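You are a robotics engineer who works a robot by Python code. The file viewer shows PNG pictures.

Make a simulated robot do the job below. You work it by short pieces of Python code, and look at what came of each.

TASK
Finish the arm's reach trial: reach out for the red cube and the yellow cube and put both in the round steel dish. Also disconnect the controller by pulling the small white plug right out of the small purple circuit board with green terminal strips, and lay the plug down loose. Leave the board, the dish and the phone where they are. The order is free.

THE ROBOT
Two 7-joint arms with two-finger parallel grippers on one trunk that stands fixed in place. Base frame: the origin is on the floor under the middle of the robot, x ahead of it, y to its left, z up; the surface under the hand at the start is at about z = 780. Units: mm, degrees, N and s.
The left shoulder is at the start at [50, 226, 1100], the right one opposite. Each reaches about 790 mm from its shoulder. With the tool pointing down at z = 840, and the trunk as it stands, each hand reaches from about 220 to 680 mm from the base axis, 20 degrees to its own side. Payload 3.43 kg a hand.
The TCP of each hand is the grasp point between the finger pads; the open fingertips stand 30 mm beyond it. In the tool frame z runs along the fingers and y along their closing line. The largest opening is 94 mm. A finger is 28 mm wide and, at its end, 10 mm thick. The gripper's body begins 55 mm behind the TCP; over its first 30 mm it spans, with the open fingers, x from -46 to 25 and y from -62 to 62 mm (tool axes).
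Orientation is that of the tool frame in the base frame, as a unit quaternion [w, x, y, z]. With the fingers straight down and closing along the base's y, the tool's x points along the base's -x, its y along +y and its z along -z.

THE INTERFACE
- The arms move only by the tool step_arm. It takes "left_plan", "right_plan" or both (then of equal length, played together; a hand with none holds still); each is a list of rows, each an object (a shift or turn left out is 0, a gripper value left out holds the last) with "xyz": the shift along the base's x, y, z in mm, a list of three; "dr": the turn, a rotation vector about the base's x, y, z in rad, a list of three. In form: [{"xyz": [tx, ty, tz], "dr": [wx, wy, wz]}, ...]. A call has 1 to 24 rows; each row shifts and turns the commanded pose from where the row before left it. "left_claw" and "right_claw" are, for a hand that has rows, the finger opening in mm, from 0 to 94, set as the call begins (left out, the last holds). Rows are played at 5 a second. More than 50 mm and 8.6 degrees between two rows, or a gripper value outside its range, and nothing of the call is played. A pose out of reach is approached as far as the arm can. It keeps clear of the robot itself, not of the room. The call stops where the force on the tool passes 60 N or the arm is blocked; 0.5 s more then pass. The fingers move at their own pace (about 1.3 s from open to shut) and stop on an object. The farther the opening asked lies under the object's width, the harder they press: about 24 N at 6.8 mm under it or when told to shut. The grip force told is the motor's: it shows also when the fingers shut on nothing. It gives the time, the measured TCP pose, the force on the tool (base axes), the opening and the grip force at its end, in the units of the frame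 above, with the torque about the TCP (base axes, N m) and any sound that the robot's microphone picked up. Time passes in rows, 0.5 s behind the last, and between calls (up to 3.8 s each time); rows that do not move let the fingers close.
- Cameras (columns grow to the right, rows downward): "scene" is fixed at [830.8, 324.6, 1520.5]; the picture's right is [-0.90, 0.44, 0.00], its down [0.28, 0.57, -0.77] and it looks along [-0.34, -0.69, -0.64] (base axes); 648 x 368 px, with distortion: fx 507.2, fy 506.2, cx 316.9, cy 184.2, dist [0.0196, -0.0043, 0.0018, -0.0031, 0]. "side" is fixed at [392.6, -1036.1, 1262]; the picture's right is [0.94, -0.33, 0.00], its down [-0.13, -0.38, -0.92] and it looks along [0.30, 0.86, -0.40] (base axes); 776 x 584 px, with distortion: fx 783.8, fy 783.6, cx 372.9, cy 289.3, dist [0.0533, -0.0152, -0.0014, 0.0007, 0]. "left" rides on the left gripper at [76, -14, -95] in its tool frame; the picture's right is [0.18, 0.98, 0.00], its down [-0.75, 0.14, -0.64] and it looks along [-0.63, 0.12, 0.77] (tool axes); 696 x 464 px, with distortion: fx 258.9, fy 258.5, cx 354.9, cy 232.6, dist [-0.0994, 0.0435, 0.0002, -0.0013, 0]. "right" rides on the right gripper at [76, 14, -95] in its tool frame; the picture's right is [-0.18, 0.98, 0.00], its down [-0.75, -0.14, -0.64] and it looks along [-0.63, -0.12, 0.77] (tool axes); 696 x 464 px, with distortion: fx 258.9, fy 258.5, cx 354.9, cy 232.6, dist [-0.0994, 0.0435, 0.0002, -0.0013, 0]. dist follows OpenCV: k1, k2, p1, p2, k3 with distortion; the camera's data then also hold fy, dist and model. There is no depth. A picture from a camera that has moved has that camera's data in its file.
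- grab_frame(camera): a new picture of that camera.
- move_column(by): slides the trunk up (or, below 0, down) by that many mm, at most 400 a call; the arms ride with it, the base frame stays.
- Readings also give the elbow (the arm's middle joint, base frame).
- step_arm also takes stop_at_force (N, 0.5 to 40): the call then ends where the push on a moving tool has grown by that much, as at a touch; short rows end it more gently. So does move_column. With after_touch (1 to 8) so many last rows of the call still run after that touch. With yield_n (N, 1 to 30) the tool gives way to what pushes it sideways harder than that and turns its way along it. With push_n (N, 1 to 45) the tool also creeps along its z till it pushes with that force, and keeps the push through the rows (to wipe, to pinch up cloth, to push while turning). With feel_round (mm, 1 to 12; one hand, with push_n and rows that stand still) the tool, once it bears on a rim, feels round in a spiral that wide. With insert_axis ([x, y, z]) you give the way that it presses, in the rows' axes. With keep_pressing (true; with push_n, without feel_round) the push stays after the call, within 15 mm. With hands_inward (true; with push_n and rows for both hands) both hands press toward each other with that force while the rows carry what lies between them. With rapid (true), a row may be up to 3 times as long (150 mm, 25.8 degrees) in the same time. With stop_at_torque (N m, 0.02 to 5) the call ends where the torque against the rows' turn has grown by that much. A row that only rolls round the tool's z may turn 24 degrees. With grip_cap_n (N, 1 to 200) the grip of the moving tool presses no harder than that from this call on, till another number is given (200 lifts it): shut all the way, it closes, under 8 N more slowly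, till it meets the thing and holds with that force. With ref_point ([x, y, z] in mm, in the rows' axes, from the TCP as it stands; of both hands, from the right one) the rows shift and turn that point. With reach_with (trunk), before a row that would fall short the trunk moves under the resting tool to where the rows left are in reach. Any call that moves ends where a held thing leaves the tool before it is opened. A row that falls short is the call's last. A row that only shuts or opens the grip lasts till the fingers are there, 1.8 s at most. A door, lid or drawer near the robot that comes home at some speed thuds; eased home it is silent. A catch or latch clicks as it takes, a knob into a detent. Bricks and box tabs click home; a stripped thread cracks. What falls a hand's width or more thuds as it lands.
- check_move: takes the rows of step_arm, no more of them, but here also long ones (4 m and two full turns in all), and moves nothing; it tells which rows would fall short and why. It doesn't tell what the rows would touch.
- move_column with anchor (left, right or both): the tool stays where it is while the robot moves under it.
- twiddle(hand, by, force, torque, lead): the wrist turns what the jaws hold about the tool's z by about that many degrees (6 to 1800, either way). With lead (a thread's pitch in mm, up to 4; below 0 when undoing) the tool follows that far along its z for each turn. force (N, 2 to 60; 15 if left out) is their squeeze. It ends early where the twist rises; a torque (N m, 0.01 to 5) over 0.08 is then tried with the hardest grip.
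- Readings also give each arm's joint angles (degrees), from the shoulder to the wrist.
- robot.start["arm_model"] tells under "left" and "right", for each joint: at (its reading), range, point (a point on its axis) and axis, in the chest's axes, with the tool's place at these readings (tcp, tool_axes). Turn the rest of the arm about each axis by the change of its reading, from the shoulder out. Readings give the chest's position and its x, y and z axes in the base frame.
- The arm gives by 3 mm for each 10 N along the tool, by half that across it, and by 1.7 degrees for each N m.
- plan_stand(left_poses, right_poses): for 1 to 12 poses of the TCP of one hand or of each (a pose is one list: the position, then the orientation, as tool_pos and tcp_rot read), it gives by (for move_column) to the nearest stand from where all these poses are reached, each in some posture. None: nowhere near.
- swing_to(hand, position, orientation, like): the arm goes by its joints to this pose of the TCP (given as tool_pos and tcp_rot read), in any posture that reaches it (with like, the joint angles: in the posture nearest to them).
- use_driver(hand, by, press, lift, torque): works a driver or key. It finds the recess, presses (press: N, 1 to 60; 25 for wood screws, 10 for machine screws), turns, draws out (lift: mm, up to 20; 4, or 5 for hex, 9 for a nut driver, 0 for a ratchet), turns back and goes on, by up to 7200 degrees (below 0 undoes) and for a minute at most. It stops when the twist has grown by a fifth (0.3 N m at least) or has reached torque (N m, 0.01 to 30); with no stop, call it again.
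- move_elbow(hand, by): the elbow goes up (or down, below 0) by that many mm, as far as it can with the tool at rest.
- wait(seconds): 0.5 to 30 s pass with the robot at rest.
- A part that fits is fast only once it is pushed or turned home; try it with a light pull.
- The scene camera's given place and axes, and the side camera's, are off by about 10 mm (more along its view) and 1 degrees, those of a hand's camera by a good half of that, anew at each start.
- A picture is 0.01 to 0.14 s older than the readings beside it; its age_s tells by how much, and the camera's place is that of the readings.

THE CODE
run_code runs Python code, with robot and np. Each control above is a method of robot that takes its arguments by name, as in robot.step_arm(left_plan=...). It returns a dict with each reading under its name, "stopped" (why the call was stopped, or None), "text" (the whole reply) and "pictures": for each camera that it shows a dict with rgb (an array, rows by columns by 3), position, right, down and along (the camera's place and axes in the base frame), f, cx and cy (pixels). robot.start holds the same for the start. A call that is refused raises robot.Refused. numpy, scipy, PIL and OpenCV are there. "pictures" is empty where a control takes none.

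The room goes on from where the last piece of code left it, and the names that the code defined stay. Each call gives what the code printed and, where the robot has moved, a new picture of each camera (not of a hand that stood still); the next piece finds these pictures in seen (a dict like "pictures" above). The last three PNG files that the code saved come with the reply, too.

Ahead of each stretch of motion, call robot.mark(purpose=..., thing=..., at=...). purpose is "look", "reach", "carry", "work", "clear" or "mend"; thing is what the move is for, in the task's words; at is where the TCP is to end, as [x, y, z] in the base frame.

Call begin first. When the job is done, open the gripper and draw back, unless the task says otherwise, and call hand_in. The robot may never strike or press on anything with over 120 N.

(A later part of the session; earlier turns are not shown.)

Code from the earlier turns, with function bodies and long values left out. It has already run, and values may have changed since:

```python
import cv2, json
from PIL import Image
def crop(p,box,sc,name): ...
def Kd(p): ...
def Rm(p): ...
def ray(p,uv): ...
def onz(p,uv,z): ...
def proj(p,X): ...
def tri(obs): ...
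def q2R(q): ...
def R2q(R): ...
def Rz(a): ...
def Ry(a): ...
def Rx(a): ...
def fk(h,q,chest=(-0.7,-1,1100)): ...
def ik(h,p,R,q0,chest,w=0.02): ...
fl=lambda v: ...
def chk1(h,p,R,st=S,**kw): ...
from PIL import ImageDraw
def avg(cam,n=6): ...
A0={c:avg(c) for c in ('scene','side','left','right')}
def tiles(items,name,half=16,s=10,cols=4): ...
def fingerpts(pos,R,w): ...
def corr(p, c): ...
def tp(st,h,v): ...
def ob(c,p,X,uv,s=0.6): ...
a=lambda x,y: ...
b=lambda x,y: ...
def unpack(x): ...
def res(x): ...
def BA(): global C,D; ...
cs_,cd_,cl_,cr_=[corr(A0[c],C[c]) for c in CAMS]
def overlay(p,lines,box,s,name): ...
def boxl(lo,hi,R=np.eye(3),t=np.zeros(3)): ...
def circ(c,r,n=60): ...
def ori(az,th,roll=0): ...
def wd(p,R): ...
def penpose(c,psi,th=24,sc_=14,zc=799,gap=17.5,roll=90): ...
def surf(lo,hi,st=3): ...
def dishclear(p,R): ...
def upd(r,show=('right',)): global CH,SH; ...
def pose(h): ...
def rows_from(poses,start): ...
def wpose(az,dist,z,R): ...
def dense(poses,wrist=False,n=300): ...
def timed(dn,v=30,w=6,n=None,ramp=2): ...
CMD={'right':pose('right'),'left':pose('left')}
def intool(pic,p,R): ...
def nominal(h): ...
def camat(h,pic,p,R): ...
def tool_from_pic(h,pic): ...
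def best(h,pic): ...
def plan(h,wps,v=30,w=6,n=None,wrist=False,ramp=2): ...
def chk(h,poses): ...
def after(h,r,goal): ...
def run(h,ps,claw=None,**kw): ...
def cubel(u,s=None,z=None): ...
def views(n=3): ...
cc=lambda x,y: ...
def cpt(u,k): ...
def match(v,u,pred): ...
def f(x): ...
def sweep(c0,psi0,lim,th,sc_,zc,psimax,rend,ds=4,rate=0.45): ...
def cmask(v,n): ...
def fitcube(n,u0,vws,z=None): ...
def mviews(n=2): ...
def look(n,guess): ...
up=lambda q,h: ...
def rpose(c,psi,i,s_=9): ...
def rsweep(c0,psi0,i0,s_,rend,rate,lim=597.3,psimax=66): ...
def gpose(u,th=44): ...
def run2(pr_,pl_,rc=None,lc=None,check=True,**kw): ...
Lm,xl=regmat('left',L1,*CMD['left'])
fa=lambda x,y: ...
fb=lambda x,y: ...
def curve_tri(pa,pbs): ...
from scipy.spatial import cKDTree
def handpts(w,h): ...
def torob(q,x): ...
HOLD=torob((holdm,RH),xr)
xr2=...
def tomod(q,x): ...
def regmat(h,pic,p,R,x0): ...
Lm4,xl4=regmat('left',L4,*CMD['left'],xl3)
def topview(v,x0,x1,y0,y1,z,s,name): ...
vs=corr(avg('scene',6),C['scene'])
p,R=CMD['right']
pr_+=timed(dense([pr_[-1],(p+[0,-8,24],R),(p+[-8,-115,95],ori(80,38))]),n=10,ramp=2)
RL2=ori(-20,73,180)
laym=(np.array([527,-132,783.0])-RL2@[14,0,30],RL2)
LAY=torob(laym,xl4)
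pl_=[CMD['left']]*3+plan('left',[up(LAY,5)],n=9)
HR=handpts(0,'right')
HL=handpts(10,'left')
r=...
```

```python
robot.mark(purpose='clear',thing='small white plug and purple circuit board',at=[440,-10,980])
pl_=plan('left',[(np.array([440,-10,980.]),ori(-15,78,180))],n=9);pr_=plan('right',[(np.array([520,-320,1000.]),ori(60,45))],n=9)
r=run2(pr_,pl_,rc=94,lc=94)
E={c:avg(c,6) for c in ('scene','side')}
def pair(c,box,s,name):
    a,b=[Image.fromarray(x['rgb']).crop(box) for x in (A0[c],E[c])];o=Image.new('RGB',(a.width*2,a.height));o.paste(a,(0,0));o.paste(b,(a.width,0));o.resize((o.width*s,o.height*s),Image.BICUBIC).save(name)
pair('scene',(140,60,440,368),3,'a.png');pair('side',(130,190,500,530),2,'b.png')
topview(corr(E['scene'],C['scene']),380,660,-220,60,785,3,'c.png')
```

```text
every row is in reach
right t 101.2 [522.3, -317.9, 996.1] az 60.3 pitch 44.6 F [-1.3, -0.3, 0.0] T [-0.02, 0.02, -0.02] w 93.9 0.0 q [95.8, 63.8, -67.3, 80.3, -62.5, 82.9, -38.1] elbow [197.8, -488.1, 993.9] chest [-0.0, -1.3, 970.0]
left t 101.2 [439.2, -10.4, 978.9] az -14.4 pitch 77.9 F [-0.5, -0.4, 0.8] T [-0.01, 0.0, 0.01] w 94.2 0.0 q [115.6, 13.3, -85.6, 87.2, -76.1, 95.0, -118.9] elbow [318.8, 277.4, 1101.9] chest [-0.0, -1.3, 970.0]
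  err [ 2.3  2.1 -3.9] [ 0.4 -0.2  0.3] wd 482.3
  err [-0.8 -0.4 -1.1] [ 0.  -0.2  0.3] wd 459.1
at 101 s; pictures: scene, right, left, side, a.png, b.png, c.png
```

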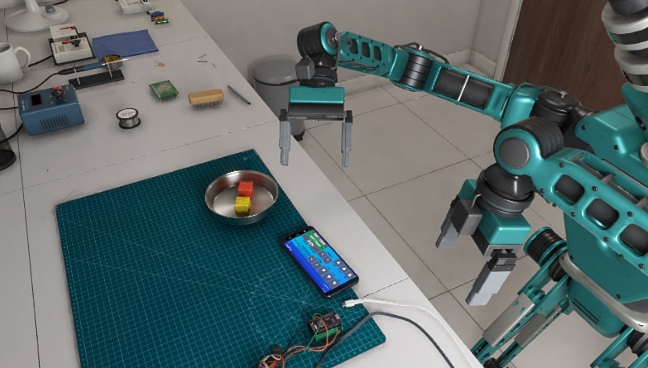

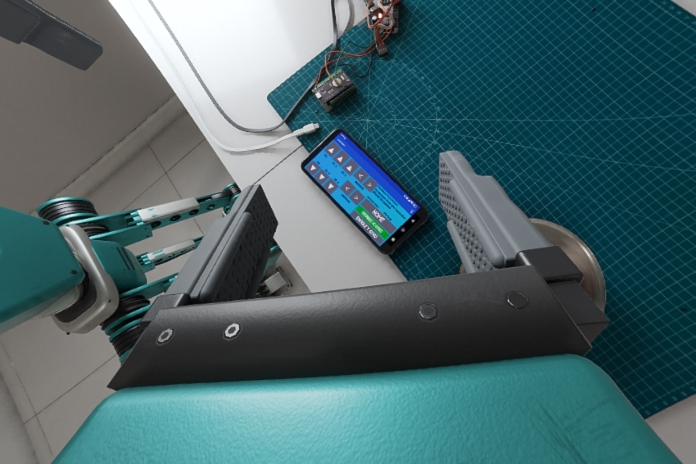

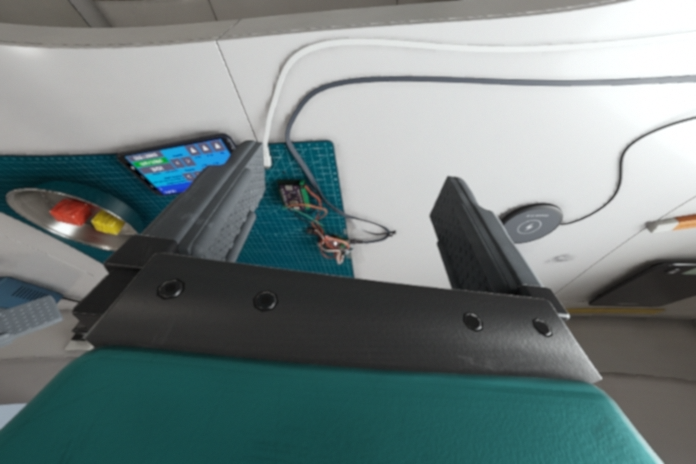

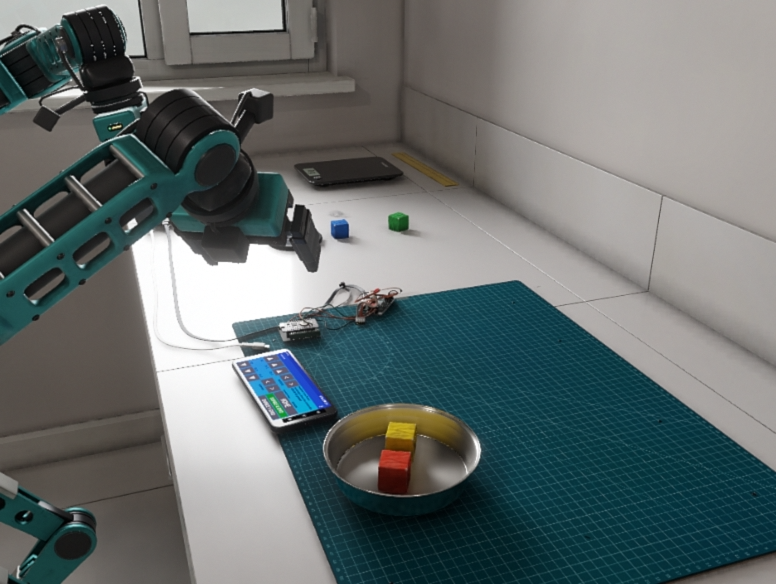

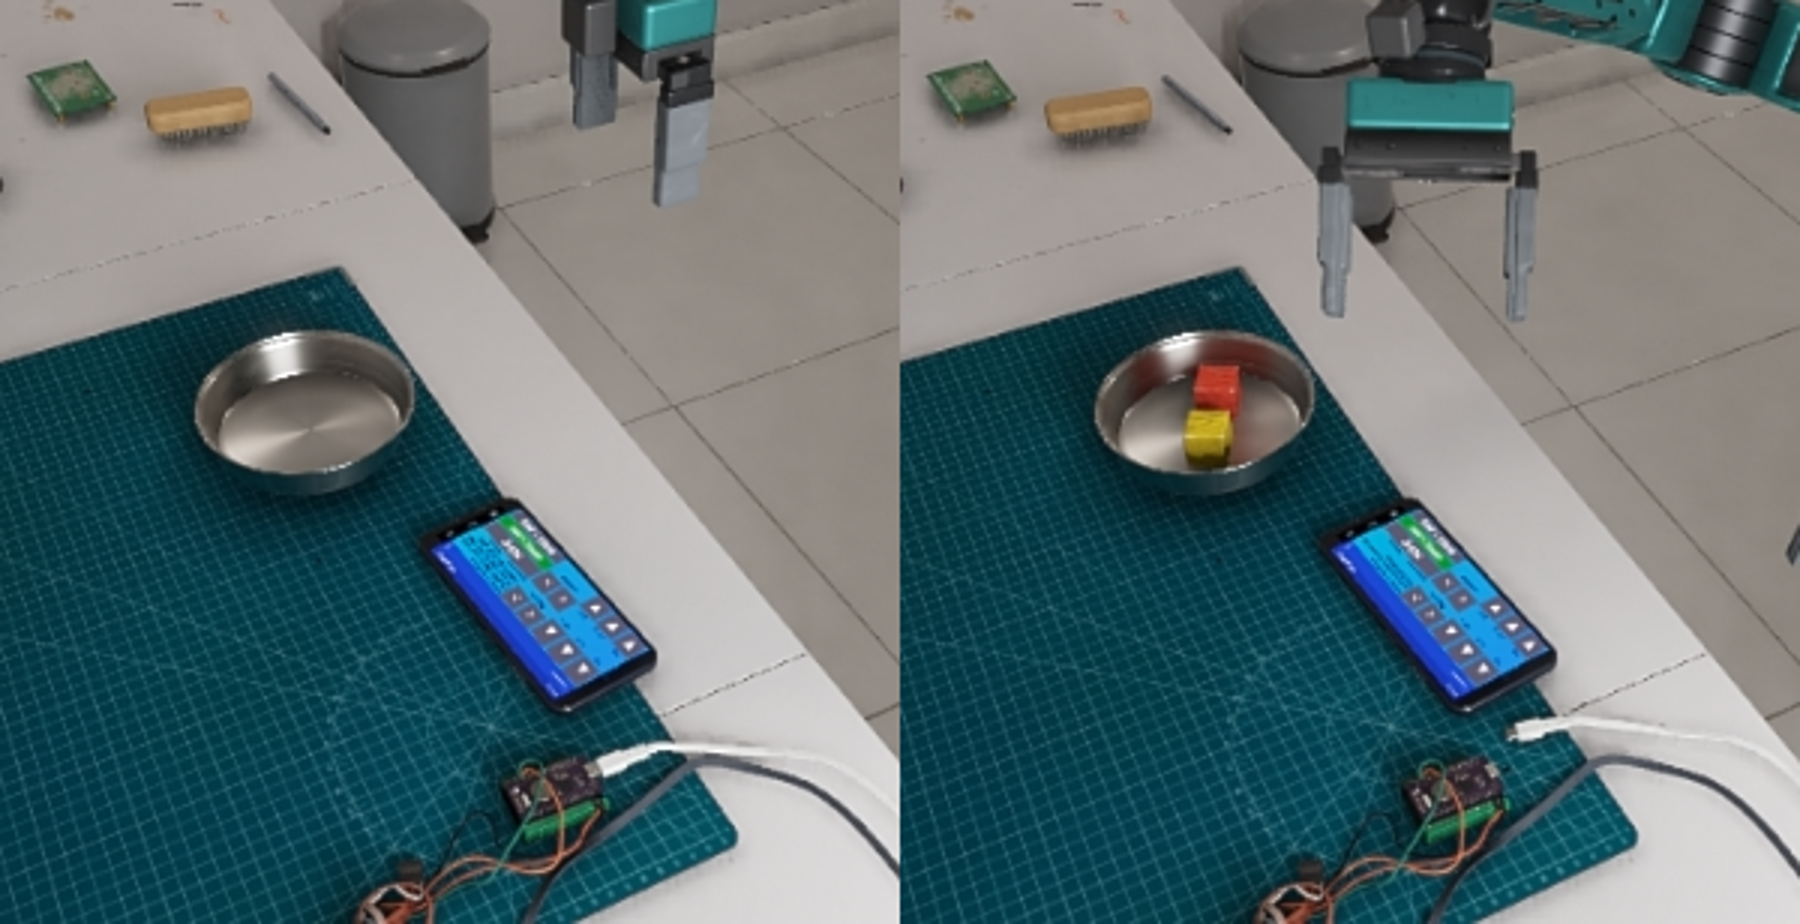

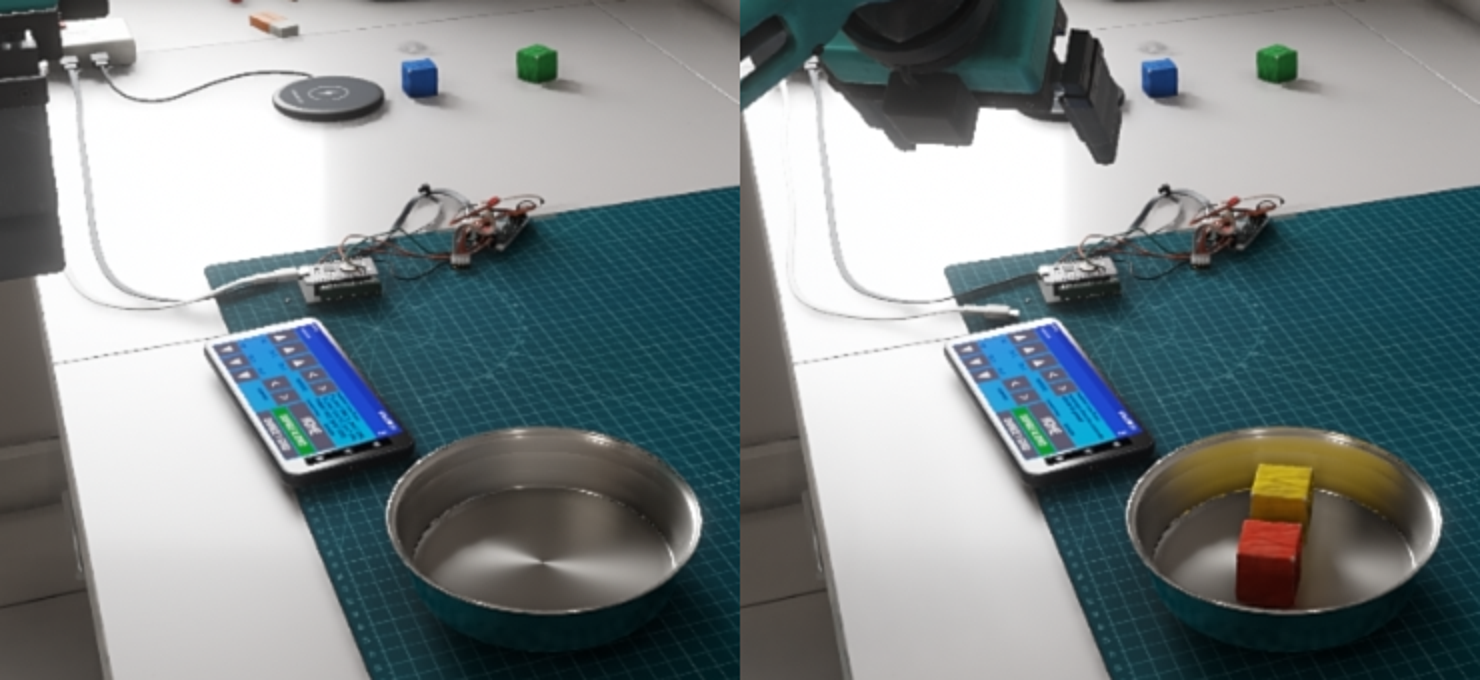

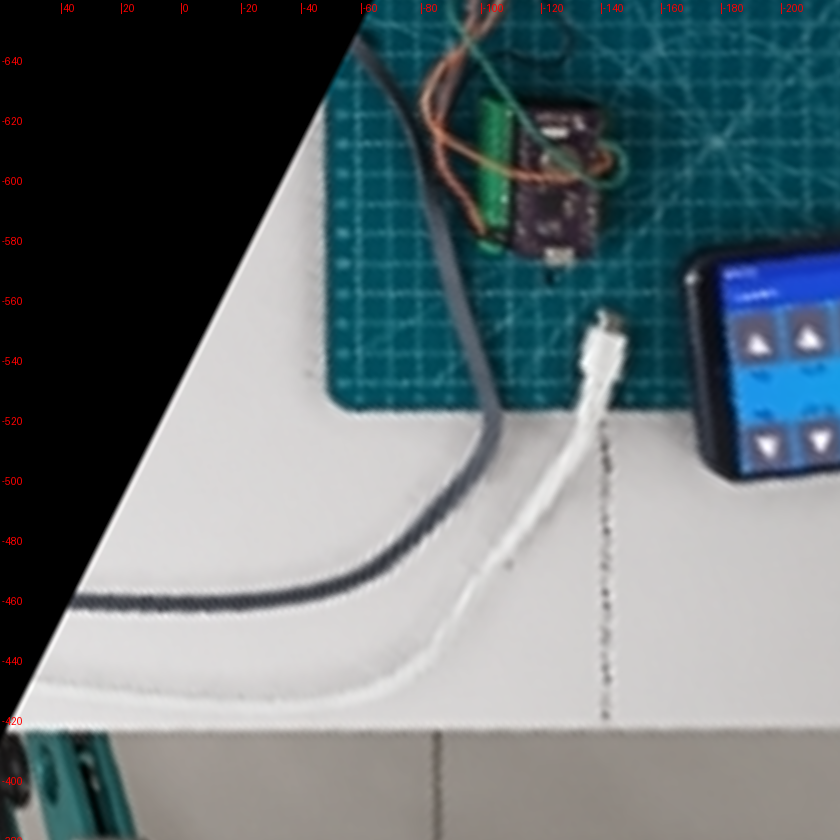

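Request:
hand_in()

```text
Handed in.
```

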